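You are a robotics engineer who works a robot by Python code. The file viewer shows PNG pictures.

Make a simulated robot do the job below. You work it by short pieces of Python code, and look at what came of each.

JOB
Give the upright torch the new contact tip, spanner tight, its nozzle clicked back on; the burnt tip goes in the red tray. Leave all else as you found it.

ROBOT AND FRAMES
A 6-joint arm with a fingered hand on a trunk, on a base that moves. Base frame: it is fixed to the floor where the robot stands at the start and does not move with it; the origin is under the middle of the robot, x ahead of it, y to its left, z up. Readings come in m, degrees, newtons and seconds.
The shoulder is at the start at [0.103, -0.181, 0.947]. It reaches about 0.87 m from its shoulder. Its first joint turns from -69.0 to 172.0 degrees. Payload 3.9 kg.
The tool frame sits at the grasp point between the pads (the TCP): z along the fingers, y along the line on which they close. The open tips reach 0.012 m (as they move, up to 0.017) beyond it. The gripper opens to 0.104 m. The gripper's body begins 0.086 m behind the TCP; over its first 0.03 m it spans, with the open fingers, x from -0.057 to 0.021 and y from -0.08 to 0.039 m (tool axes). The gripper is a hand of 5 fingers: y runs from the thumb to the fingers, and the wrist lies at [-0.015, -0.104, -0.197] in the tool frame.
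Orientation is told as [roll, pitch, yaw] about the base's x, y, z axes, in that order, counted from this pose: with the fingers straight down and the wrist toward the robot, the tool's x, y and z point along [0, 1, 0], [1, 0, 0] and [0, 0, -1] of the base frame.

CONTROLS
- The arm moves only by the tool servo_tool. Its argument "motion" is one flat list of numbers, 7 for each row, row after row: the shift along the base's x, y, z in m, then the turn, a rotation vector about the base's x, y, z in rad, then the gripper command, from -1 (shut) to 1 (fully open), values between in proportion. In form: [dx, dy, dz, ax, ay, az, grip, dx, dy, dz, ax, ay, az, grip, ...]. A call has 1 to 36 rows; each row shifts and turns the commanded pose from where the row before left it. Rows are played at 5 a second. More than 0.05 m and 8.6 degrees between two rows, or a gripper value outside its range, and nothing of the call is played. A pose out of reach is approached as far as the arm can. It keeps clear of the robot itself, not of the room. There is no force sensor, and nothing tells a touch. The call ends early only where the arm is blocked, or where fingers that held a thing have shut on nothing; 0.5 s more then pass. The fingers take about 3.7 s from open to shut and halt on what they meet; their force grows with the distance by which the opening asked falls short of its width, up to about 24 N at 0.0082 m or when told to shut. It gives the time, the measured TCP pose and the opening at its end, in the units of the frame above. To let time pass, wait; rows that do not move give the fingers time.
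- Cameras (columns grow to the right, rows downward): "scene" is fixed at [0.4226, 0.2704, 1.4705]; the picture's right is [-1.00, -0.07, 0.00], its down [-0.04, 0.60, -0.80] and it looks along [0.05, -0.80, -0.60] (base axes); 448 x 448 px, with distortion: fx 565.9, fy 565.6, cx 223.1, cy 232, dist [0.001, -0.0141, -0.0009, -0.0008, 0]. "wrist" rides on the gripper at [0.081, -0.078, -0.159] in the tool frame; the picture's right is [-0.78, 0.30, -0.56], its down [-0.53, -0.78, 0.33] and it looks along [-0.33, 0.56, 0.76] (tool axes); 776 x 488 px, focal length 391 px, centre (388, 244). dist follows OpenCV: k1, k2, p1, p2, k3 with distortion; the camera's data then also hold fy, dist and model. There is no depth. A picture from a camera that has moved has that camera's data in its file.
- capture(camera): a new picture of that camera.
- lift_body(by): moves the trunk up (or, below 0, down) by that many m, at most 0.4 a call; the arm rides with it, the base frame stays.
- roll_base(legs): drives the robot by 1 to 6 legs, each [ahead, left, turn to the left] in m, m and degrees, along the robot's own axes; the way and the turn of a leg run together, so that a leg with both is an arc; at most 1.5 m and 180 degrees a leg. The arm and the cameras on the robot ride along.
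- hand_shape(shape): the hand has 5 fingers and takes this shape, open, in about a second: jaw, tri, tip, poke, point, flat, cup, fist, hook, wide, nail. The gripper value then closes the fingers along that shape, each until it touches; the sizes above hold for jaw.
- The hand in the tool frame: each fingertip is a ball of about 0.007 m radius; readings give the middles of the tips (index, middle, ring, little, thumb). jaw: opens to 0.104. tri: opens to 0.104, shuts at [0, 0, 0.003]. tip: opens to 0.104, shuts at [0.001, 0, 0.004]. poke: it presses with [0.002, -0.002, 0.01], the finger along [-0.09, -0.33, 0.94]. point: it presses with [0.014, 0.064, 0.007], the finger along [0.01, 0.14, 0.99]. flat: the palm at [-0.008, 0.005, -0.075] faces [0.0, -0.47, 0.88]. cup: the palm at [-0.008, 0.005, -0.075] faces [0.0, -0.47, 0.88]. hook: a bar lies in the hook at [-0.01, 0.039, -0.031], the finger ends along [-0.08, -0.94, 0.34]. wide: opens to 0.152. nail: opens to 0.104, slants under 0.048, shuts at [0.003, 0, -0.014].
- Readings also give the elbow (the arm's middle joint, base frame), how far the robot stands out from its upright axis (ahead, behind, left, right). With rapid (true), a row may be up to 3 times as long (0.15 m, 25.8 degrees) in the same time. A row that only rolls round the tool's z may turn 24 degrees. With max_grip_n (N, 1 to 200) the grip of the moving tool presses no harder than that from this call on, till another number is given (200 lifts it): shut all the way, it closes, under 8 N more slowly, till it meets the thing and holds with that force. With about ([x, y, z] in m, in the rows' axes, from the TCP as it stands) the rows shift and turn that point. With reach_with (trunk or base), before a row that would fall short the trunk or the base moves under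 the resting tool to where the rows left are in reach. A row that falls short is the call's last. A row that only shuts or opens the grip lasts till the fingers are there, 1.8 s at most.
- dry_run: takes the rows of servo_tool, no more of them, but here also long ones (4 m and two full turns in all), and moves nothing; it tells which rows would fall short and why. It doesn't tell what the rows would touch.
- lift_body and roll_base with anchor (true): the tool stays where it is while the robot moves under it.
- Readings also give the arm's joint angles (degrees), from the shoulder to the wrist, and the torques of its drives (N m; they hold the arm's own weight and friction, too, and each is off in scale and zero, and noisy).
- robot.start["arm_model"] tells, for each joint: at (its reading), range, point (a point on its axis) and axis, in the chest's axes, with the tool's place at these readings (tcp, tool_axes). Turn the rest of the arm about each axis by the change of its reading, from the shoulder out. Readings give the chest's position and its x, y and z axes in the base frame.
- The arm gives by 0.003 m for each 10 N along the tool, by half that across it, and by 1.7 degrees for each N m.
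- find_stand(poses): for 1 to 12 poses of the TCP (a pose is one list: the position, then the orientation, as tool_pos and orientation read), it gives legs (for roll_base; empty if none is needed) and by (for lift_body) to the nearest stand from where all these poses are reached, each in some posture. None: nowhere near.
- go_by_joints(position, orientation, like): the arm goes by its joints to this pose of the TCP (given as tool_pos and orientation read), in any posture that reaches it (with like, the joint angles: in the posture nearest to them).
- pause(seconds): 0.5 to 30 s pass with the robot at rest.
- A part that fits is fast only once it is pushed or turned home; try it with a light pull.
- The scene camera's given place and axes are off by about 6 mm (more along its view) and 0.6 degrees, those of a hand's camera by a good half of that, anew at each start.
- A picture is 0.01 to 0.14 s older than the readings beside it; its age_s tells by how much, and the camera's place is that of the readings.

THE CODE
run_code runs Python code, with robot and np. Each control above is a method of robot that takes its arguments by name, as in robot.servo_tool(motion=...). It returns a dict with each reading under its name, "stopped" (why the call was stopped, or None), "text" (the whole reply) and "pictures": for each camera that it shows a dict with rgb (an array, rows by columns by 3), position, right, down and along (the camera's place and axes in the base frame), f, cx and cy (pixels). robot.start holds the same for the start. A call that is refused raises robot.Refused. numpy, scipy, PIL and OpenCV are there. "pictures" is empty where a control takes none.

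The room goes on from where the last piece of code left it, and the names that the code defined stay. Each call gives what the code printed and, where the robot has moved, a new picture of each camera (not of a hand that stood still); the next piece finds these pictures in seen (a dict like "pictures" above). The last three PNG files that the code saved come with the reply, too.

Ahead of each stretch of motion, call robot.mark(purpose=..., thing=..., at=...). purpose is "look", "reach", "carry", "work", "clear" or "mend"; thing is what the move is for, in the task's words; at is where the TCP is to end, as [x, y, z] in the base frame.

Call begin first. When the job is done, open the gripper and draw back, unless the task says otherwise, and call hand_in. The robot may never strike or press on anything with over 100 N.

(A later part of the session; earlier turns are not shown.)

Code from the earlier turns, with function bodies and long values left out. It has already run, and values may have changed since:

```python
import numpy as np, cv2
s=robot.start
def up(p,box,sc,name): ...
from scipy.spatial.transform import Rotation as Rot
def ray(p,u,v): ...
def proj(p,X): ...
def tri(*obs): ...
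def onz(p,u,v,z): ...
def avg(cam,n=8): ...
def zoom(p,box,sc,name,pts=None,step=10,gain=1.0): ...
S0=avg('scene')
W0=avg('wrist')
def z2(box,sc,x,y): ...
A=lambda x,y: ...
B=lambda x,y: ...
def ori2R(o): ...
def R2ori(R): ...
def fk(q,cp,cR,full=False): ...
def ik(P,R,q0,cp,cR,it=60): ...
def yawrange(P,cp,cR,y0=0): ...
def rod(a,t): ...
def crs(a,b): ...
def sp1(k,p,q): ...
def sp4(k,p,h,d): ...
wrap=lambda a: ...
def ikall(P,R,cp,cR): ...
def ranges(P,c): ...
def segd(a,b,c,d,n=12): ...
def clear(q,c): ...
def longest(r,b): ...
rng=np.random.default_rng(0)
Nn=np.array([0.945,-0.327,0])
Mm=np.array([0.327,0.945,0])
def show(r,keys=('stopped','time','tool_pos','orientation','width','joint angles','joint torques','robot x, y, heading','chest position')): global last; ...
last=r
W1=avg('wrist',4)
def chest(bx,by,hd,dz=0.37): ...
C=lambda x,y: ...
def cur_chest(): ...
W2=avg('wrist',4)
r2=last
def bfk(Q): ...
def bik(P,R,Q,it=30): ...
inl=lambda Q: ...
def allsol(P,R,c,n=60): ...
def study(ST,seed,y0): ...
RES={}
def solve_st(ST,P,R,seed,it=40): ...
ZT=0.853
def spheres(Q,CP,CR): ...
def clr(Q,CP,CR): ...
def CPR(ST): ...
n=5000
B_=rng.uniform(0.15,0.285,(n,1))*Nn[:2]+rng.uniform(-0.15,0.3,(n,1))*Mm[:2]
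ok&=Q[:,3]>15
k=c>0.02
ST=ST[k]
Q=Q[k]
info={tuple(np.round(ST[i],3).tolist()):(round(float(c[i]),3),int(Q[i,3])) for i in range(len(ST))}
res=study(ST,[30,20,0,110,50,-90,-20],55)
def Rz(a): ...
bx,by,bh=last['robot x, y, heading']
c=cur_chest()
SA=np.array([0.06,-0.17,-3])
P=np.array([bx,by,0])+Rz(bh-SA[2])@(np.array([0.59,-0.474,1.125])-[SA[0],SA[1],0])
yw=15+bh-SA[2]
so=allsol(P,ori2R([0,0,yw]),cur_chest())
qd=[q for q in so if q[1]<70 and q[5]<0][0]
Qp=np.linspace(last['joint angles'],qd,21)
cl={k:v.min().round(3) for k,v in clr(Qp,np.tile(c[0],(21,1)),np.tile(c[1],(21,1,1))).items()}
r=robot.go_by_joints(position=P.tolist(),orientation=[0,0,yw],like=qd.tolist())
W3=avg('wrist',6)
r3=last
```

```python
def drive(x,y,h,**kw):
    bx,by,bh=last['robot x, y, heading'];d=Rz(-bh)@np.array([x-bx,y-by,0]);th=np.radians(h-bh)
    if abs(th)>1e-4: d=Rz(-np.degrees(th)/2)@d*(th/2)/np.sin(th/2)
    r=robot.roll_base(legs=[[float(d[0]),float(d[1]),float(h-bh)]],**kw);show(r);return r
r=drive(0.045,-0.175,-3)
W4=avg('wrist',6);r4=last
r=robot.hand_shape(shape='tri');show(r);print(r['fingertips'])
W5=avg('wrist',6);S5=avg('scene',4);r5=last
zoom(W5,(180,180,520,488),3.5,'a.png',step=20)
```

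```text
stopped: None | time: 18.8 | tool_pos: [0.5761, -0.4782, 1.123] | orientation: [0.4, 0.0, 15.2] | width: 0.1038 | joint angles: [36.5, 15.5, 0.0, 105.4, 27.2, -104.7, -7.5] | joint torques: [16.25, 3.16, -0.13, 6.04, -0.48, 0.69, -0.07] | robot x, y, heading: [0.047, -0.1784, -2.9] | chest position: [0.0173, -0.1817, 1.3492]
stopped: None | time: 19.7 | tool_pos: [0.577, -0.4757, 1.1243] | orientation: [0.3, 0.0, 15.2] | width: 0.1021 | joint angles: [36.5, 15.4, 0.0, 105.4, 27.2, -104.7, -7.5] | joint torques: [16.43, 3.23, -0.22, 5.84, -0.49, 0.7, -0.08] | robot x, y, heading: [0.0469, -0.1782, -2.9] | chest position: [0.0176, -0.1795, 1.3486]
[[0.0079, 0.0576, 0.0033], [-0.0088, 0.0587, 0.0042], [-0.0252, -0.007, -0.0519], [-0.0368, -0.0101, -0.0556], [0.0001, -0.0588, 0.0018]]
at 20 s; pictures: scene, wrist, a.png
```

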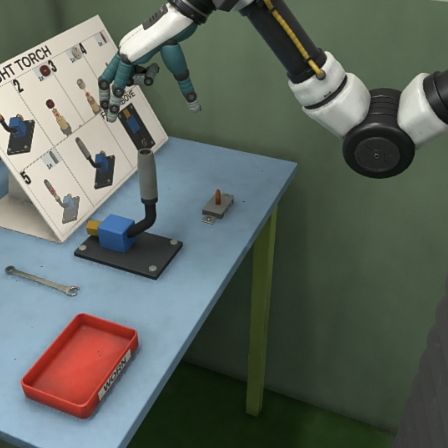

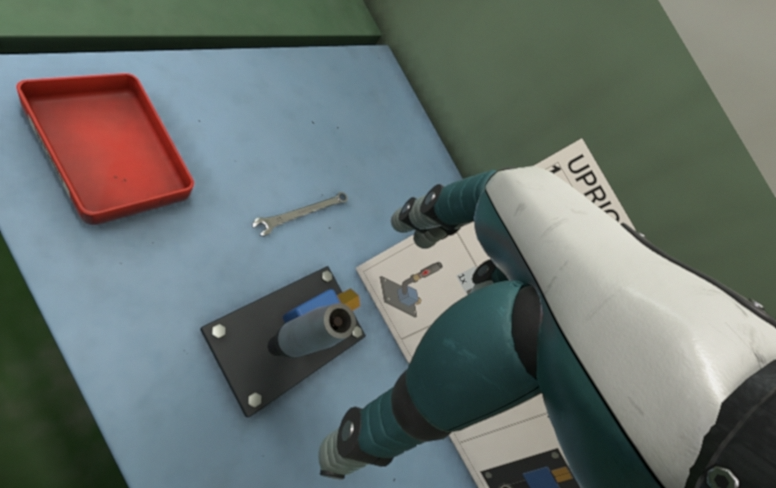

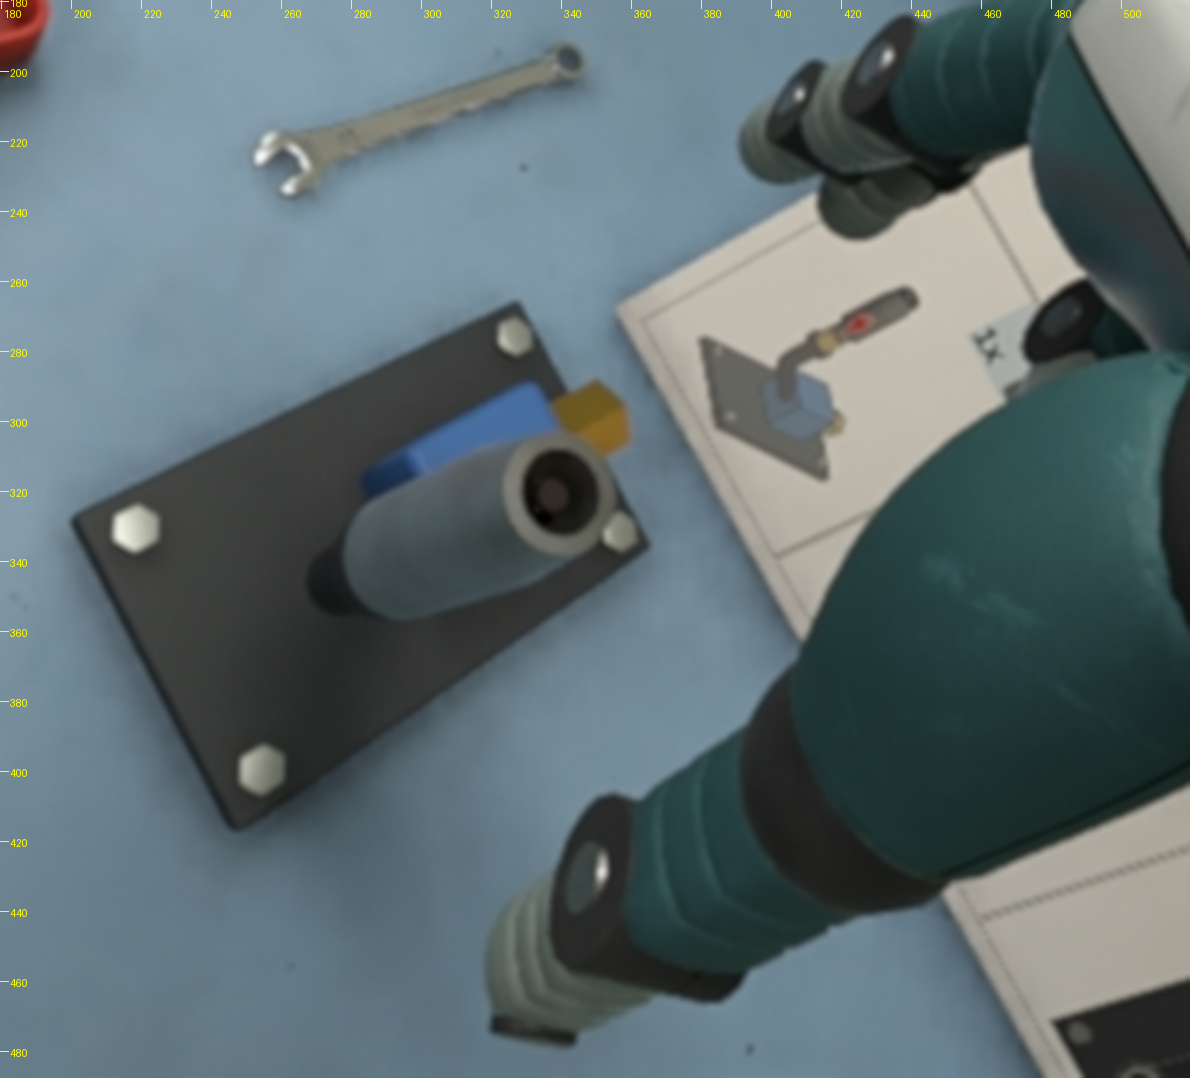

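```python
def pose(r=None):
    r=r or last;return np.array(r['tool_pos']),ori2R(r['orientation'])
for W_,r_ in[(W0,s),(W2,r2),(W3,r3),(W4,r4),(W5,r5)]:
    p,R=pose(r_);print((R.T@(W_['position']-p)).round(4),(R.T@W_['right']).round(4),(R.T@W_['along']).round(4))
print(robot.capture(camera='wrist').keys())
D=lambda x,y:(W5,)+z2((180,180),3.5,x,y)
print('noz top',tri(B(925,205),C(485,305),D(560,493)))
g_of=lambda w:float(np.clip(w/0.104*2-1,-1,1))
GR=1.0
def rows_for(wps,p=None,R=None,g=None,about=None):
    # wps: (pos, R or yaw, grip or None, step m, step deg)
    if p is None:p,R=pose()
    g=GR if g is None else g;rows=[]
    for w in wps:
        P,Rn=np.array(w[0],float),w[1]
        Rn=R if Rn is None else (ori2R([0,0,Rn]) if np.isscalar(Rn) else Rn)
        gn=g if len(w)<3 or w[2] is None else w[2]
        sm=w[3] if len(w)>3 else 0.025;sd=w[4] if len(w)>4 else 7.5
        rv=Rot.from_matrix(Rn@R.T).as_rotvec()
        n=max(1,int(np.ceil(np.linalg.norm(P-p)/sm)),int(np.ceil(np.degrees(np.linalg.norm(rv))/sd)))
        for i in range(n):rows.append([*((P-p)/n),*(rv/n),g+(gn-g)*(i+1)/n])
        p,R,g=P,Rn,gn
    return np.array(rows)
def simrows(rows):
    p,R=pose();c=cur_chest();q=np.array([last['joint angles']],float);Qs=[];oks=[]
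    off=fk(q[0],*c)[0]-p
    for w in rows:
        p=p+w[:3];R=Rot.from_rotvec(w[3:6]).as_matrix()@R
        q,ok=bik((c[1].T@(p+off-c[0]))[None],(c[1].T@R)[None],q,8);Qs.append(q[0]);oks.append(bool(ok[0]&inl(q[0])))
    Qs=np.array(Qs);n=len(Qs)
    return dict(n=n,bad=[i for i in range(n) if not oks[i]],q=Qs[-1].round().tolist(),**{k:float(v.min().round(3)) for k,v in clr(Qs,np.tile(c[0],(n,1)),np.tile(c[1],(n,1,1))).items()})
def dry(wps):
    rows=rows_for(wps);print(simrows(rows));print(robot.dry_run(motion=rows[:36].ravel().tolist())['text'])
LOG=[]
def play(rows,**kw):
    global GR
    rows=np.array(rows,float)
    for i in range(0,len(rows),36):
        r=robot.servo_tool(motion=rows[i:i+36].ravel().tolist(),**kw);GR=float(rows[i:i+36][-1,6]);LOG.append((rows[i:i+36],r))
        show(r,('stopped','time','tool_pos','orientation','width','joint angles','joint torques'))
        if r['stopped']:print(r['text']);break
    return r
def move(wps,**kw): return play(rows_for(wps),**kw)
V={}
def snap(name,n=6):
    V[name]=dict(w=avg('wrist',n),s=avg('scene',n),r=last);return V[name]
wps=[([0.591,-0.4745,1.08],55,g_of(0.065))]
dry(wps);r=move(wps);v=snap('n1');print(r['fingertips'])
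zoom(v['w'],(200,200,520,488),3.5,'a.png',step=20)
```

```text
[ 0.083  -0.0776 -0.1579] [-0.7754  0.2949 -0.5583] [-0.335   0.5572  0.7597]
[ 0.0822 -0.0778 -0.159 ] [-0.7767  0.2962 -0.556 ] [-0.3335  0.5555  0.7619]
[ 0.082  -0.0773 -0.1594] [-0.7753  0.2958 -0.5582] [-0.3359  0.5553  0.7609]
[ 0.082  -0.0766 -0.1603] [-0.7753  0.2982 -0.5568] [-0.334   0.5545  0.7622]
[ 0.082  -0.078  -0.1578] [-0.7755  0.2967 -0.5572] [-0.3339  0.5564  0.761 ]
dict_keys(['stopped', 'text', 'taken', 'pictures'])
noz top (array([ 0.5897, -0.4741,  1.0624]), [np.float64(0.0009), np.float64(0.0009), np.float64(0.0004)])
{'n': 6, 'bad': [], 'q': [42.0, 20.0, 0.0, 86.0, 51.0, -105.0, -44.0], 'torch': 0.051, 'card': 0.228, 'block': 0.2, 'newtip': 0.287, 'wall': 0.263, 'table': 0.26}
every row is in reach
fingertips at the last pose, as now bent (base frame): [[0.616, -0.423, 1.077], [0.631, -0.432, 1.076], [0.606, -0.495, 1.132], [0.614, -0.503, 1.135], [0.556, -0.523, 1.078]]
stopped: None | time: 21.4 | tool_pos: [0.5901, -0.474, 1.0799] | orientation: [0.1, -0.3, 55.3] | width: 0.063 | joint angles: [41.9, 20.0, 0.0, 86.7, 51.6, -105.1, -44.2] | joint torques: [17.24, 4.16, -0.22, 6.39, -0.16, 0.63, 0.0]
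[[0.008, 0.0446, 0.0041], [-0.0087, 0.0372, 0.0031], [-0.0251, -0.0066, -0.057], [-0.0356, -0.0081, -0.0628], [0.0002, -0.0359, 0.0034]]
at 21 s; pictures: scene, wrist, a.png
```

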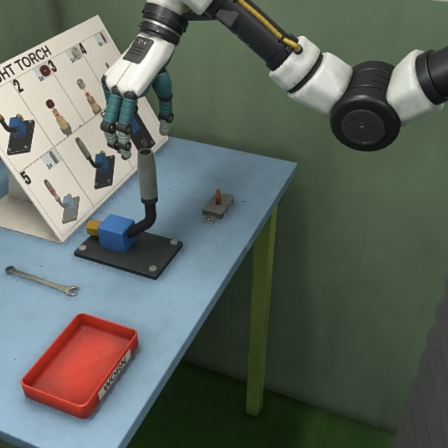

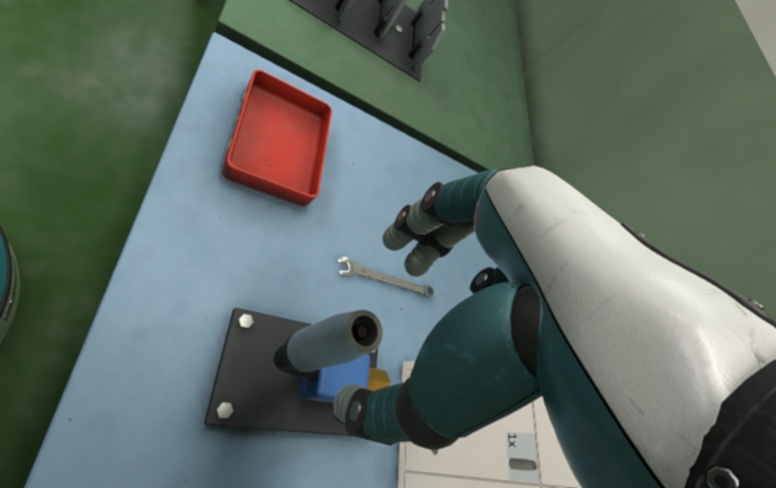

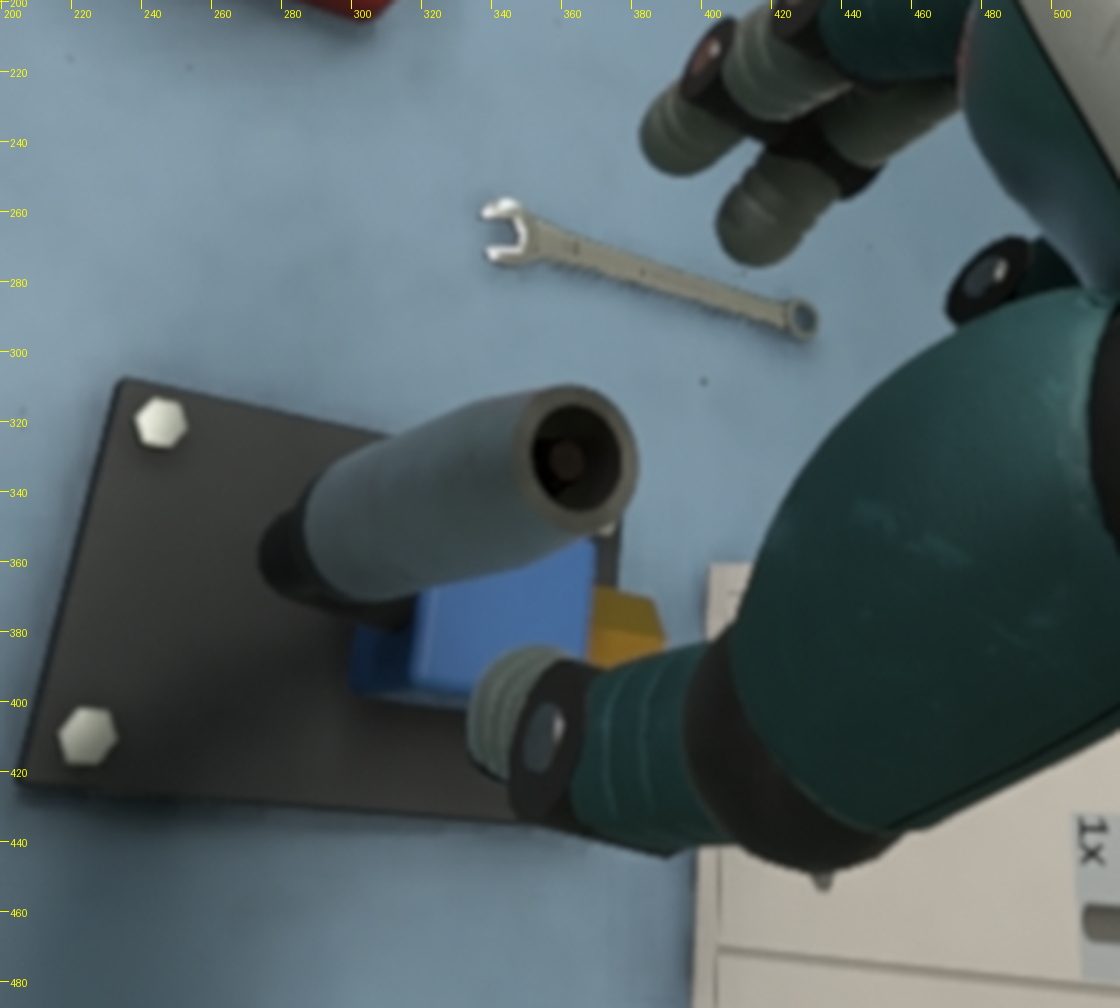

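```python
from scipy import ndimage as ndi
from scipy.optimize import least_squares
gray=lambda p:p['rgb'].astype(float).mean(2)
def blob(p,uv,rad,sign,frac=0.5):
    g=gray(p);u,v=int(round(uv[0])),int(round(uv[1]));rad=int(rad)
    if not(rad<u<g.shape[1]-rad-1 and rad<v<g.shape[0]-rad-1):return None
    a=cv2.resize(g[v-rad:v+rad+1,u-rad:u+rad+1],None,fx=6,fy=6,interpolation=cv2.INTER_CUBIC)
    bg=np.median(np.r_[a[0],a[-1],a[:,0],a[:,-1]]);a=sign*(a-bg);n=len(a);k=n//4
    sm=ndi.gaussian_filter(a,4)[k:-k,k:-k];iy,ix=np.unravel_index(sm.argmax(),sm.shape);iy+=k;ix+=k
    th=a[iy,ix]*frac if sign<0 else min(35,a[iy,ix]*frac)
    lab,_=ndi.label(a>th);m=lab==lab[iy,ix]
    if m[0].any() or m[-1].any() or m[:,0].any() or m[:,-1].any() or a[iy,ix]<7:return None
    y,x=ndi.center_of_mass(ndi.binary_fill_holes(m));return np.array([u-rad+(x+.5)/6-.5,v-rad+(y+.5)/6-.5])
def specks(p,th=6):
    g=gray(p);bgm=ndi.median_filter(g,9);d=ndi.gaussian_filter(bgm-g,0.7);rgb=ndi.median_filter(p['rgb'].astype(float),(3,3,1))
    blue=(rgb[...,2]>rgb[...,0]*1.15)&(rgb[...,2]<rgb[...,0]*1.7)&(rgb[...,2]>100)
    blue=ndi.binary_erosion(ndi.binary_closing(blue,iterations=2),iterations=6)
    ys,xs=np.where((d==ndi.maximum_filter(d,7))&(d>th)&blue);o=[blob(p,(x,y),4,-1) for x,y in zip(xs,ys)]
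    return [a for a in o if a is not None]
VW={'W0':W0,'W1':W1,'W2':W2,'W3':W3,'W4':W4,'W5':W5,'n1':V['n1']['w']}
for k,p in list(VW.items())+[('S',S0)]:
    print(k,[onz(p,*a,0.855)[:2].round(3).tolist() for a in specks(p,5)])
E=lambda x,y:(VW['n1'],)+z2((200,200),3.5,x,y)
print(tri(D(560,493),E(576,457)),tri(D(135,527),E(161,422)),tri(D(262,769),E(88,736)))
```

```text
W0 [[0.885, -0.316], [0.914, -0.342], [0.779, -0.439]]
W1 [[0.911, -0.345], [0.882, -0.319], [0.446, -0.662]]
W2 []
W3 [[0.748, -0.244], [0.805, -0.404], [0.609, -0.327], [0.575, -0.325]]
W4 [[0.748, -0.243], [0.882, -0.318], [0.913, -0.344], [0.745, -0.304], [0.776, -0.44], [0.61, -0.326], [0.576, -0.325], [0.556, -0.425], [0.533, -0.551], [0.598, -0.695]]
W5 [[0.748, -0.242], [0.882, -0.316], [0.912, -0.342], [0.745, -0.303], [0.776, -0.439], [0.61, -0.325], [0.576, -0.324], [0.556, -0.424], [0.533, -0.55], [0.598, -0.693]]
n1 [[0.747, -0.245], [0.575, -0.327], [0.609, -0.328], [0.775, -0.441], [0.556, -0.427], [0.461, -0.49]]
S [[0.409, -0.764], [0.594, -0.68], [0.444, -0.646], [0.773, -0.429], [0.574, -0.311], [0.743, -0.292], [0.746, -0.232]]
(array([ 0.5942, -0.4766,  1.0529]), [np.float64(0.0002), np.float64(0.0002)]) (array([ 0.5907, -0.433 ,  0.8524]), [np.float64(0.0001), np.float64(0.0001)]) (array([ 0.5655, -0.5083,  0.8513]), [np.float64(0.0), np.float64(0.0)])
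at 21 s; pictures: none, as the robot has not moved
```

```python
PTS={f's{i}':np.array([x,y,0.855]) for i,(x,y) in enumerate([(0.748,-0.243),(0.882,-0.318),(0.913,-0.344),(0.745,-0.304),(0.776,-0.44),(0.61,-0.326),(0.576,-0.325),(0.556,-0.425),(0.533,-0.551),(0.598,-0.695),(0.446,-0.662),(0.461,-0.49),(0.805,-0.404),(0.411,-0.78)])}
OBS={}
VW['S']=S0
def add_specks(k):
    p=VW[k]
    for a in specks(p,5):
        X=onz(p,*a,0.855)+([0.002,-0.013,0] if k=='S' else 0)
        n=min([n for n in PTS if n[0]=='s'],key=lambda n:np.linalg.norm((PTS[n]-X)[:2]))
        if np.linalg.norm((PTS[n]-X)[:2])<0.008: OBS[(k,n)]=a
for k in VW: add_specks(k)
PTS.update(b1=np.array([0.587,-0.433,0.863]),b2=np.array([0.562,-0.508,0.863]),b3=np.array([0.715,-0.477,0.863]),nt=np.array([0.59,-0.474,1.06]))
for k,n,uv,rad,sg in[('W0','b1',B(212,548)[1:],8,1),('W0','b3',B(412,371)[1:],0,1),('W1','b1',C(127,510)[1:],5,1),('W1','b2',C(267,650)[1:],5,1),('W5','b1',D(135,527)[1:],11,1),('W5','b2',D(262,769)[1:],11,1),('W5','b3',D(513,336)[1:],8,1),('n1','b1',E(161,422)[1:],11,1),('n1','b2',E(88,736)[1:],12,1),('S','b1',A(764,663)[1:],7,1),('S','b2',A(869,533)[1:],6,1),('S','b3',A(413,561)[1:],6,1),
   ('W0','nt',B(925,205)[1:],0,0),('W1','nt',C(485,305)[1:],0,0),('W5','nt',D(560,493)[1:],0,0),('n1','nt',E(576,457)[1:],0,0),('S','nt',A(728,84)[1:],0,0)]:
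    a=blob(VW[k],uv,rad,sg) if rad else None
    OBS[(k,n)]=np.array(uv) if a is None else a
CAL=np.zeros(12)
def corr(p,cal=None):
    cal=CAL if cal is None else cal
    c=cal[6:] if 'dist' in p else cal[:6]
    M=np.c_[p['right'],p['down'],p['along']];M2=M@cv2.Rodrigues(np.array(c[3:]))[0]
    return dict(p,position=p['position']+M@c[:3],right=M2[:,0],down=M2[:,1],along=M2[:,2])
EXTRA=[]
def BA(verbose=True):
    global CAL,ZT
    names=[n for n in PTS if sum(o[1]==n for o in OBS)>=2];ob=[o for o in OBS if o[1] in names]
    def f(x):
        cams={k:corr(p,x[:12]) for k,p in VW.items()};X=x[13:].reshape(-1,3)
        r=[(proj(cams[k],X[names.index(n)])-OBS[(k,n)])/0.2 for k,n in ob]
        return np.r_[np.ravel(r),x[:3]/0.003,x[3:6]/0.005,x[6:9]/0.007,x[9:12]/0.01,[(X[i,2]-x[12])/0.0001 for i,n in enumerate(names) if n[0]=='s'],np.ravel([e(x[:12]) for e in EXTRA])]
    o=least_squares(f,np.r_[CAL,ZT,np.ravel([PTS[n] for n in names])],loss='soft_l1',x_scale=0.001)
    CAL=o.x[:12];ZT=o.x[12];sd=np.sqrt(np.diag(np.linalg.inv(o.jac.T@o.jac)))
    for i,n in enumerate(names):PTS[n]=o.x[13+3*i:16+3*i]
    print('cal',CAL.round(4),'sd',sd[:13].round(4),'ZT',ZT.round(4))
    rr=o.fun[:2*len(ob)].reshape(-1,2)*0.2
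    for k in VW:
        e=[rr[i] for i,a in enumerate(ob) if a[0]==k]
        if e and verbose:print(k,len(e),np.mean(e,0).round(2),np.abs(e).max().round(2))
    print({n:PTS[n].round(4).tolist() for n in names if n[0]!='s'})
BA()
RD={'W0':s,'W2':r2,'W3':r3,'W4':r4,'W5':r5,'n1':V['n1']['r']}
def mount():
    global MP,MR
    MP=np.mean([pose(r_)[1].T@(VW[k]['position']-pose(r_)[0]) for k,r_ in RD.items()],0)
    MR=Rot.from_matrix([pose(r_)[1].T@np.c_[VW[k]['right'],VW[k]['down'],VW[k]['along']] for k,r_ in RD.items()]).mean().as_matrix()
mount();print(MP)
def toolcam(p,cal=None): return corr(dict(p,position=MP,right=MR[:,0],down=MR[:,1],along=MR[:,2]),cal)
def ring(c,r,axis,n=40):
    a=np.array(axis,float)/np.linalg.norm(axis);u=np.cross(a,[0.3,0.9,0.1]);u/=np.linalg.norm(u);w=np.cross(a,u);t=np.linspace(0,2*np.pi,n,endpoint=False)[:,None]
    return np.array(c)+r*(np.cos(t)*u+np.sin(t)*w)
tc=toolcam(VW['n1']);ft=np.array(V['n1']['r']['fingertips'])
zoom(tc,(320,210,450,440),5,'a.png',np.vstack([proj(tc,ring(f,0.007,f-tc['position'])) for f in ft[[0,1,4]]]),gain=1.4)
```

```text
cal [ 0.002   0.0013  0.0071  0.0017 -0.0044  0.0007 -0.0037 -0.0093  0.0138
 -0.003  -0.0021 -0.009 ] sd [0.0011 0.0005 0.0014 0.0008 0.0005 0.0005 0.0018 0.0025 0.0017 0.002
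 0.0019 0.0013 0.0021] ZT 0.8509
W0 6 [0.07 0.06] 0.3
W1 6 [-0.07  0.02] 0.64
W3 3 [-0.06 -0.25] 0.38
W4 10 [-0.75 -0.36] 1.15
W5 14 [0.24 0.29] 0.73
n1 8 [ 0.07 -0.  ] 0.37
S 10 [0. 0.] 0.27
{'b1': [0.5897, -0.4345, 0.8649], 'b2': [0.5653, -0.506, 0.8657], 'b3': [0.7173, -0.4778, 0.8658], 'nt': [0.5941, -0.4767, 1.0565]}
[ 0.08203488 -0.07742262 -0.15869728]
at 21 s; pictures: a.png
```

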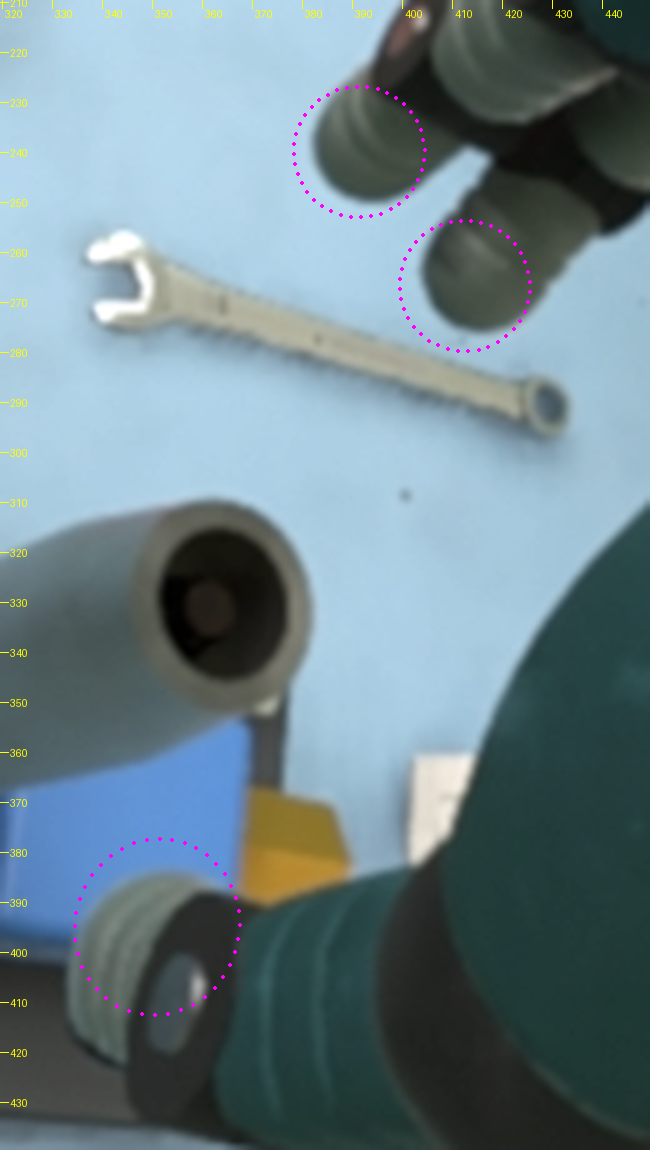

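```python
VN={}
def BA(verbose=True,sp=0.0004,sr=0.001):
    global CAL,ZT
    names=[n for n in PTS if sum(o[1]==n for o in OBS)>=2];ob=[o for o in OBS if o[1] in names]
    ks=[k for k in VW if any(o[0]==k for o in ob)];ob.sort(key=lambda o:ks.index(o[0]));nv=len(ks);npt=len(names)
    idx={k:[names.index(o[1]) for o in ob if o[0]==k] for k in ks};U=np.array([OBS[o] for o in ob]);si=[i for i,n in enumerate(names) if n[0]=='s']
    def f(x):
        X=x[13:13+3*npt].reshape(-1,3);N=x[13+3*npt:].reshape(-1,6)
        pr=np.vstack([proj(corr(VW[k],x[:12]+np.r_[N[i],np.zeros(6)]),X[idx[k]]) for i,k in enumerate(ks)])
        return np.r_[np.ravel(pr-U)/0.2,x[:3]/0.002,x[3:6]/0.005,x[6:9]/0.007,x[9:12]/0.01,(X[si,2]-x[12])/0.0001,np.ravel(N/np.r_[[sp]*3,[sr]*3]),np.ravel([e(x[:12]) for e in EXTRA])]
    o=least_squares(f,np.r_[CAL,ZT,np.ravel([PTS[n] for n in names]),np.zeros(6*nv)],x_scale=0.001)
    CAL=o.x[:12];ZT=o.x[12];sd=np.sqrt(np.diag(np.linalg.inv(o.jac.T@o.jac)))
    for i,n in enumerate(names):PTS[n]=o.x[13+3*i:16+3*i]
    print('cal',CAL.round(4),'sd',sd[:13].round(4),'ZT',ZT.round(4),'cost',o.cost.round(1))
    rr=o.fun[:2*len(ob)].reshape(-1,2)*0.2
    for j,k in enumerate(ks):
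        e=[rr[i] for i,a in enumerate(ob) if a[0]==k];VN[k]=o.x[13+3*npt:].reshape(-1,6)[j]
        if verbose:print(k,len(e),np.abs(e).max().round(2),(VN[k]*1000).round(2))
    print({n:PTS[n].round(4).tolist() for n in names if n[0]!='s'})
np.set_printoptions(suppress=True,linewidth=160)
BA()
nt=PTS['nt']
r=move([([nt[0],nt[1],1.025],55,g_of(0.05),0.015)]);v=snap('n2');print(r['fingertips'])
zoom(v['w'],(200,200,520,488),3.5,'a.png',step=20,gain=1.3)
```

```text
cal [ 0.0019 -0.001   0.0028 -0.0017 -0.0027  0.0022 -0.0043 -0.0102  0.0085 -0.0022  0.0008 -0.0071] sd [0.0012 0.0009 0.0015 0.0013 0.0012 0.0016 0.0018 0.002  0.0019 0.0015 0.002  0.0016 0.0019] ZT 0.8533 cost 23.7
W0 6 0.22 [-0.01  0.26 -0.11 -0.65 -0.39  0.1 ]
W1 6 0.41 [ 0.05 -0.02  0.08  1.06 -0.15 -0.31]
W3 3 0.15 [-0.01 -0.33  0.2   1.05 -0.12 -0.17]
W4 10 0.13 [-0.45  0.08  0.42 -0.38 -0.59  0.36]
W5 14 0.13 [ 0.29  0.25 -0.17 -1.35  0.67 -0.68]
n1 8 0.12 [ 0.21 -0.28 -0.31  0.2   0.48  0.78]
S 10 0.21 [0. 0. 0. 0. 0. 0.]
{'b1': [0.5881, -0.4341, 0.8676], 'b2': [0.5633, -0.5057, 0.8682], 'b3': [0.716, -0.4782, 0.8683], 'nt': [0.5925, -0.476, 1.0597]}
stopped: None | time: 22.7 | tool_pos: [0.592, -0.4773, 1.0248] | orientation: [0.0, 0.2, 54.6] | width: 0.0497 | joint angles: [38.3, 18.9, 0.0, 82.3, 48.9, -99.0, -49.2] | joint torques: [17.03, 4.25, -0.08, 6.86, -0.19, 0.57, 0.04]
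[[0.0094, 0.0314, 0.0036], [-0.0093, 0.0319, 0.004], [-0.0247, -0.0068, -0.0552], [-0.0373, -0.0083, -0.062], [0.0, -0.0319, 0.0032]]
at 23 s; pictures: scene, wrist, a.png
```

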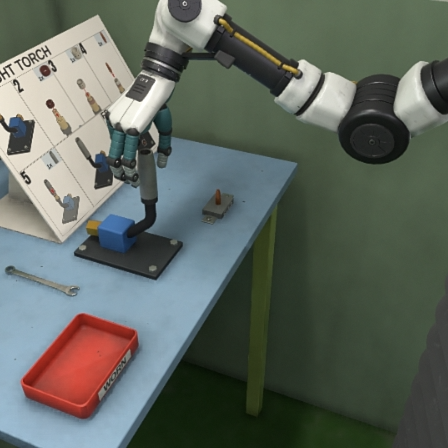

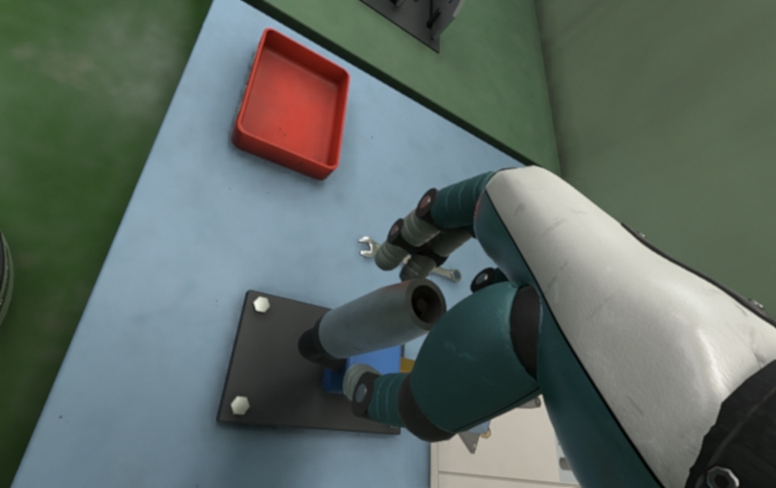

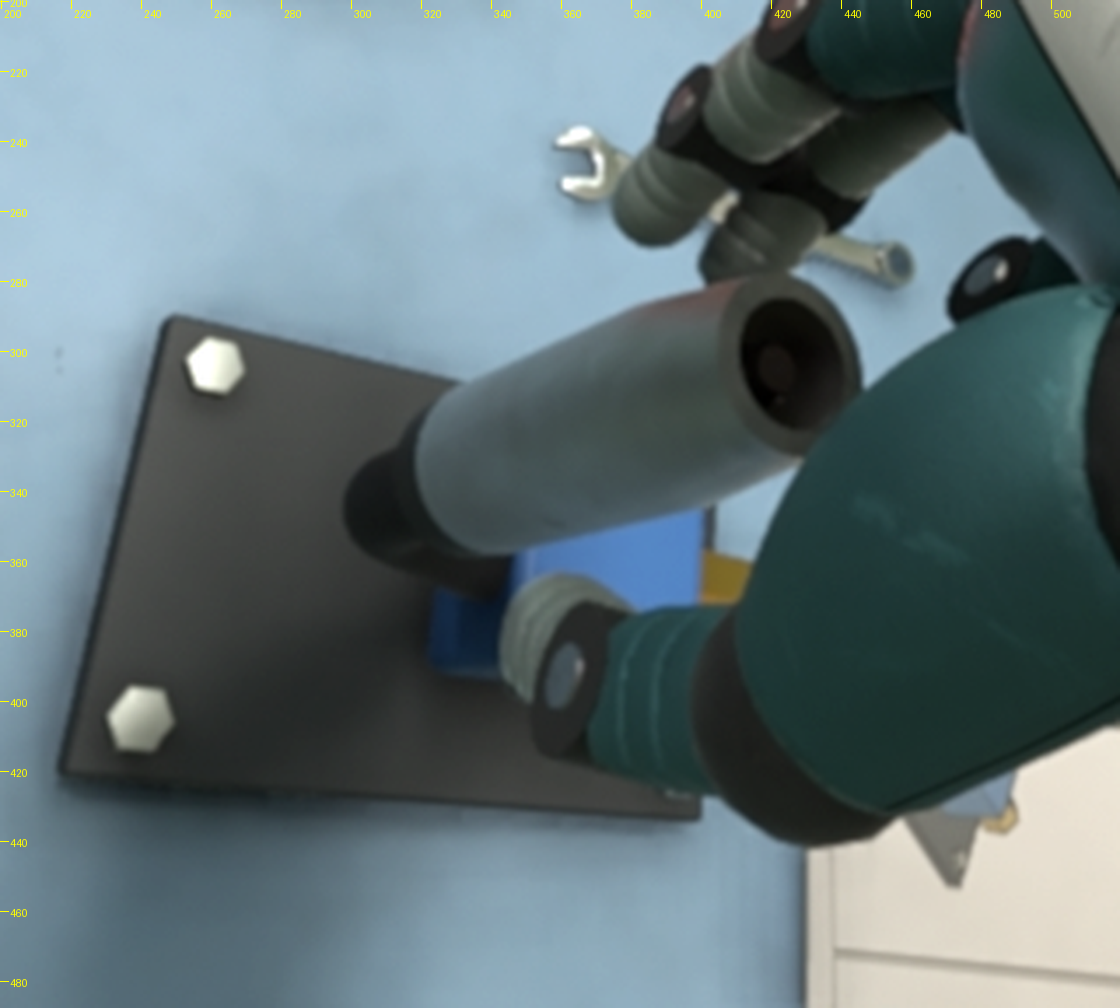

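```python
def addview(k,bolts=('b1','b2','b3')):
    VW[k]=V[k]['w'];RD[k]=V[k]['r'];add_specks(k);p=corr(VW[k])
    for n in bolts:
        uv=proj(p,PTS[n]);d=(PTS[n]-p['position'])@p['along'];a=blob(p,uv,0.0078*391/d+3,1)
        if a is not None and np.linalg.norm(a-uv)<2.0:OBS[(k,n)]=a
    mount()
def cam(k): return corr(VW[k],CAL+np.r_[VN.get(k,np.zeros(6)),np.zeros(6)])
addview('n2');OBS[('n2','nt')]=np.array(z2((200,200),3.5,790.5,364));BA()
def edge(p,uv,nrm,w=3.0):
    ts=np.arange(-w-1,w+1.01,0.1);tg=np.array([-nrm[1],nrm[0]]);pr=0
    for o in(-0.7,0,0.7):
        xy=uv+o*tg+ts[:,None]*nrm
        pr=pr+cv2.remap(p['rgb'].astype(np.float32),xy[:,0].astype(np.float32)[None],xy[:,1].astype(np.float32)[None],cv2.INTER_CUBIC)[0]/3
    g=np.linalg.norm(ndi.gaussian_filter1d(pr,4,axis=0,order=1),axis=1)*10;i=g[10:-10].argmax()+10
    return uv+ts[i]*nrm,g[i]
def sil(p,c,a,r,side):
    u=np.cross(a,c-p['position']);u/=np.linalg.norm(u);return c+side*r*u
def sil_edges(p,c,a,r,hs,w=3.0,sides=(-1,1),gmin=4):
    out=[]
    for h in hs:
        for sd in sides:
            X=sil(p,c+a*h,a,r,sd);uv=proj(p,X);t=proj(p,X+a*0.001)-uv;t/=np.linalg.norm(t)
            e,g=edge(p,uv,np.array([-t[1],t[0]]),w)
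            if g>gmin:out.append(e)
    return np.array(out)
def raydist(p,uvs,c,a):
    Dn=np.array([ray(p,*uv)[1] for uv in uvs]);n=np.cross(Dn,a);n/=np.linalg.norm(n,axis=1)[:,None]
    return np.abs(n@(c-p['position']))
def fitcyl(obs,c,r,a=(0,0,1),tilt=True,fixr=False):
    def un(x):
        aa=np.array(a,float)+[x[3],x[4],0];return np.array([x[0],x[1],c[2]]),aa/np.linalg.norm(aa)
    def f(x):
        cc,aa=un(x)
        return np.r_[np.concatenate([(raydist(p,e,cc,aa)-x[2])*p['f']/np.linalg.norm(cc-p['position']) for p,e in obs]),x[3:]*(0.1 if tilt else 1e4),(x[2]-r)*(1e6 if fixr else 0)]
    o=least_squares(f,[c[0],c[1],r,0,0],loss='soft_l1',f_scale=0.2,x_scale=0.001);cc,aa=un(o.x)
    print('cyl',cc.round(4),'r',o.x[2].round(5),'tilt deg',np.degrees(aa[:2]).round(2),'med res',np.median(np.abs(o.fun)).round(2));return cc,o.x[2],aa
Z=np.array([0,0,1.]);nt=PTS['nt']
ob=[(cam(k),sil_edges(cam(k),nt,Z,0.0125,np.arange(-0.08,-0.03,0.003))) for k in('W0','n1','n2','S','W5')]
fitcyl(ob,nt-[0,0,0.04],0.0125);cN,rN,_=fitcyl(ob,nt-[0,0,0.04],0.0125,tilt=False)
def truepose(k):
    p=corr(VW[k],np.r_[VN.get(k,np.zeros(6)),np.zeros(6)]);R=np.c_[p['right'],p['down'],p['along']]@MR.T;return p['position']-R@MP,R
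p,R=truepose('n2');print(p,R2ori(R),'nozzle in tool',R.T@(cN-p))
def prof_pts(p,c,a,prof,n=40): return np.vstack([proj(p,ring(np.array(c)+h*np.array(a),r,a,n)) for h,r in prof])
prof=[(0,0.0098),(-0.025,rN),(-0.085,rN)]
zoom(cam('n2'),(280,260,460,380),6,'a.png',prof_pts(cam('n2'),nt,Z,prof),gain=1.4)
zoom(cam('W0'),(470,70,590,170),8,'b.png',prof_pts(cam('W0'),nt,Z,prof),gain=1.4)
```

```text
cal [ 0.0022 -0.0022  0.0031 -0.0013 -0.0025  0.0016 -0.0047 -0.01    0.0077 -0.0021 -0.0002 -0.0073] sd [0.0011 0.0009 0.0014 0.0013 0.0011 0.0015 0.0017 0.002  0.0018 0.0015 0.002  0.0015 0.0019] ZT 0.8535 cost 31.8
W0 6 0.22 [-0.05  0.32 -0.11 -0.68 -0.6   0.1 ]
W1 6 0.44 [-0.02  0.01  0.06  1.01 -0.51 -0.26]
W3 3 0.16 [ 0.01 -0.31  0.23  0.98 -0.08 -0.23]
W4 10 0.18 [-0.4   0.05  0.51 -0.34 -0.38  0.24]
W5 14 0.15 [ 0.36  0.25 -0.08 -1.26  0.84 -0.77]
n1 9 0.13 [ 0.83  0.23 -0.11 -0.2   0.98  0.22]
S 10 0.2 [-0. -0.  0.  0.  0.  0.]
n2 7 0.18 [-0.65 -0.62 -0.37  0.43 -0.35  0.76]
{'b1': [0.5895, -0.4336, 0.8679], 'b2': [0.5647, -0.5053, 0.8684], 'b3': [0.7175, -0.4776, 0.8685], 'nt': [0.5938, -0.4755, 1.06]}
cyl [ 0.5937 -0.4756  1.02  ] r 0.01378 tilt deg [-0.21 -0.08] med res 0.22
cyl [ 0.5938 -0.4756  1.02  ] r 0.01378 tilt deg [-0. -0.] med res 0.22
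[ 0.59362858 -0.47755176  1.02469869] [ 0.0265712   0.17526909 54.65748096] nozzle in tool [0.00102025 0.00172985 0.00467244]
at 23 s; pictures: a.png, b.png
```

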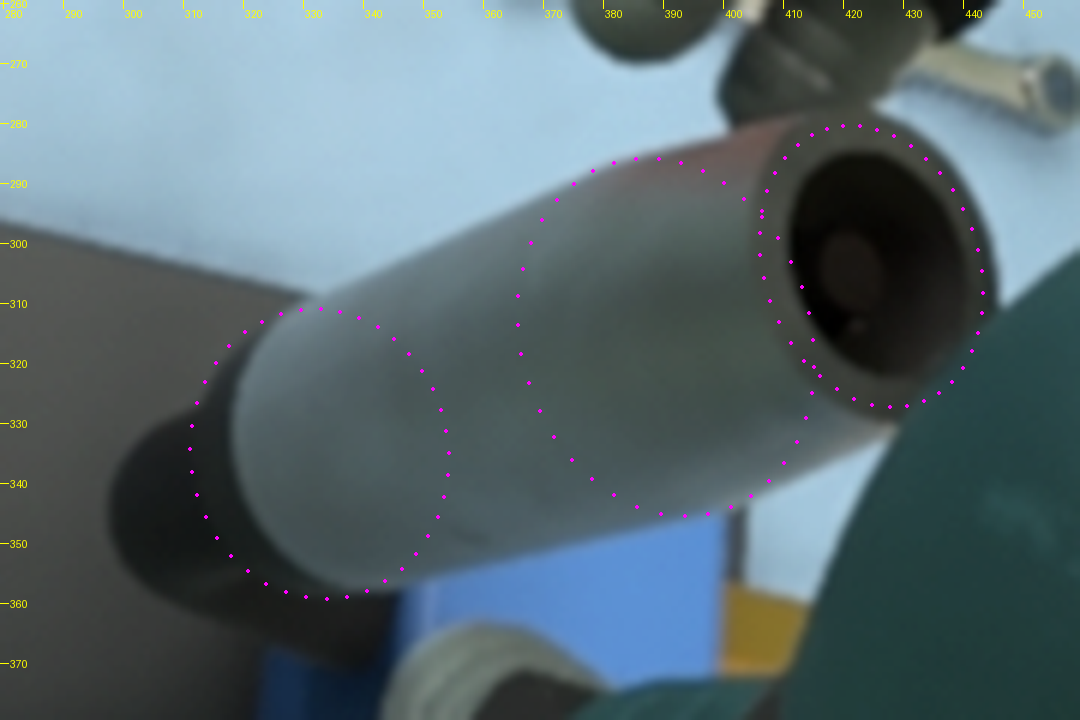

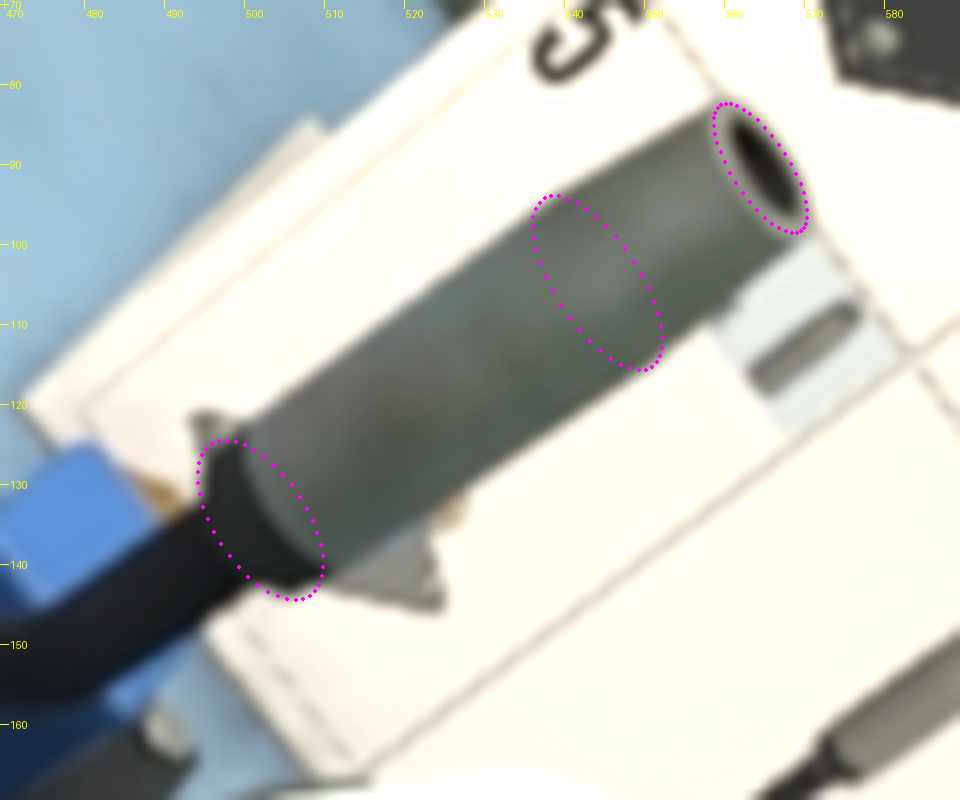

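```python
def grip(g,n=1,**kw):
    r=play([[0,0,0,0,0,0,g]]*n,**kw);print(r['fingertips']);return r
r=grip(-1,2);v=snap('n3')
addview('n3');BA(False)
p,R=truepose('n3');print(p,R2ori(R),'nozzle in tool',R.T@(PTS['nt']-p))
zoom(v['w'],(280,230,480,410),5,'a.png',step=20,gain=1.3)
```

```text
stopped: None | time: 25.0 | tool_pos: [0.5935, -0.4766, 1.0253] | orientation: [-0.3, 0.4, 54.7] | width: 0.0169 | joint angles: [38.2, 18.7, 0.0, 82.5, 48.5, -99.0, -49.2] | joint torques: [17.28, 5.22, -0.09, 6.48, -0.42, 0.15, -0.01]
[[0.0109, 0.0145, 0.0037], [-0.0088, 0.0163, 0.0038], [-0.0241, -0.0065, -0.0631], [-0.0362, -0.008, -0.0682], [-0.0002, -0.0178, 0.0019]]
cal [ 0.0022 -0.0026  0.0035 -0.0016 -0.0033  0.001  -0.0044 -0.0094  0.0076 -0.0018 -0.001  -0.0081] sd [0.0011 0.0008 0.0014 0.0013 0.0011 0.0015 0.0017 0.002  0.0018 0.0015 0.002  0.0015 0.0019] ZT 0.853 cost 225.3
{'b1': [0.5897, -0.4331, 0.8678], 'b2': [0.5649, -0.5047, 0.8684], 'b3': [0.7179, -0.4772, 0.8681], 'nt': [0.5941, -0.4751, 1.0597]}
[ 0.59369606 -0.47635304  1.02443444] [-0.23948842  0.40835397 54.57358545] nozzle in tool [ 0.0002421   0.00106387 -0.03526017]
at 25 s; pictures: scene, wrist, a.png
```

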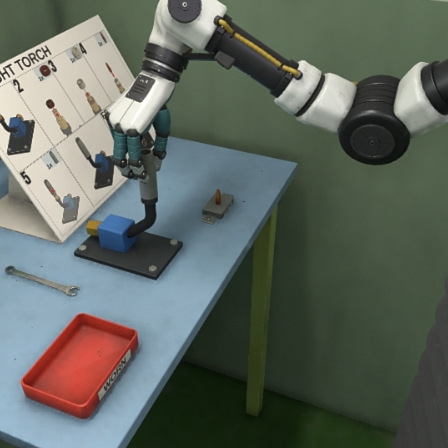

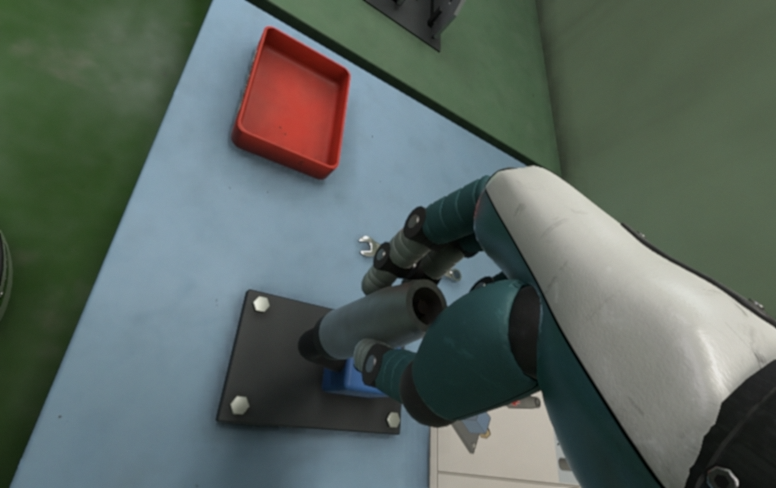

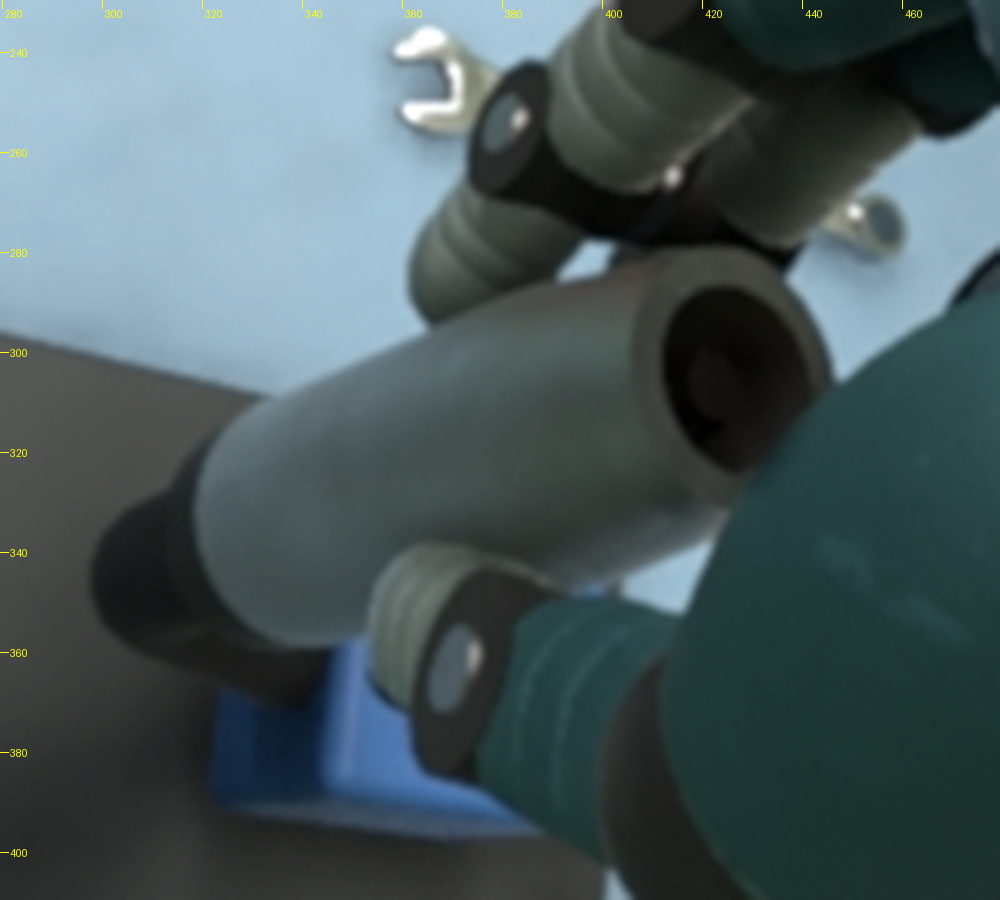

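```python
OBS.pop(('n3','b3'),None);OBS[('n3','nt')]=np.array(z2((280,230),5,738,380))
def circ3(ft):
    a,b,c=np.array(ft)[[0,1,4],:2];M=2*np.array([b-a,c-a]);x=np.linalg.solve(M,[b@b-a@a,c@c-a@a]);return x,np.linalg.norm(a-x)
print(circ3(last['fingertips']))
def ex1(cal,uv=OBS[('n3','nt')],c=circ3(last['fingertips'])[0]):
    o,d=ray(toolcam(VW['n3'],cal),*uv);X=o+d*(-0.0352-o[2])/d[2];return (X[:2]-c)/0.0007
EXTRA=[ex1];BA(False)
robot.mark(purpose='work',thing='nozzle',at=[0.5935,-0.4766,1.12])
r=play([[0,0,0.003,0,0,0,-1]]*8);print(r['fingertips']);v=snap('n4',3)
zoom(v['w'],(260,230,480,410),4,'a.png',step=20,gain=1.3)
zoom(v['s'],(100,110,200,230),7,'b.png',step=20,gain=1.3)
```

```text
(array([-0.00032953,  0.00030179]), np.float64(0.018102253048389208))
cal [ 0.002  -0.0017  0.0036 -0.0012 -0.0026  0.001  -0.0036 -0.0095  0.008  -0.0019 -0.0015 -0.0077] sd [0.0005 0.0006 0.001  0.0012 0.001  0.0015 0.0017 0.0016 0.0016 0.0015 0.0019 0.0015 0.001 ] ZT 0.8527 cost 229.6
{'b1': [0.5896, -0.4337, 0.8674], 'b2': [0.5648, -0.5053, 0.8681], 'b3': [0.7178, -0.4779, 0.8678], 'nt': [0.5938, -0.4756, 1.0595]}
stopped: None | time: 27.0 | tool_pos: [0.5918, -0.4774, 1.0492] | orientation: [-0.3, 0.4, 54.7] | width: 0.0156 | joint angles: [39.8, 19.3, 0.0, 84.4, 49.4, -101.7, -47.0] | joint torques: [18.55, 4.5, -0.11, 6.66, -0.24, 0.41, -0.06]
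[[0.0097, 0.0143, 0.0042], [-0.0086, 0.0152, 0.0038], [-0.0243, -0.0042, -0.0659], [-0.0372, -0.0036, -0.0703], [0.0015, -0.0183, 0.0032]]
at 27 s; pictures: scene, wrist, a.png, b.png
```

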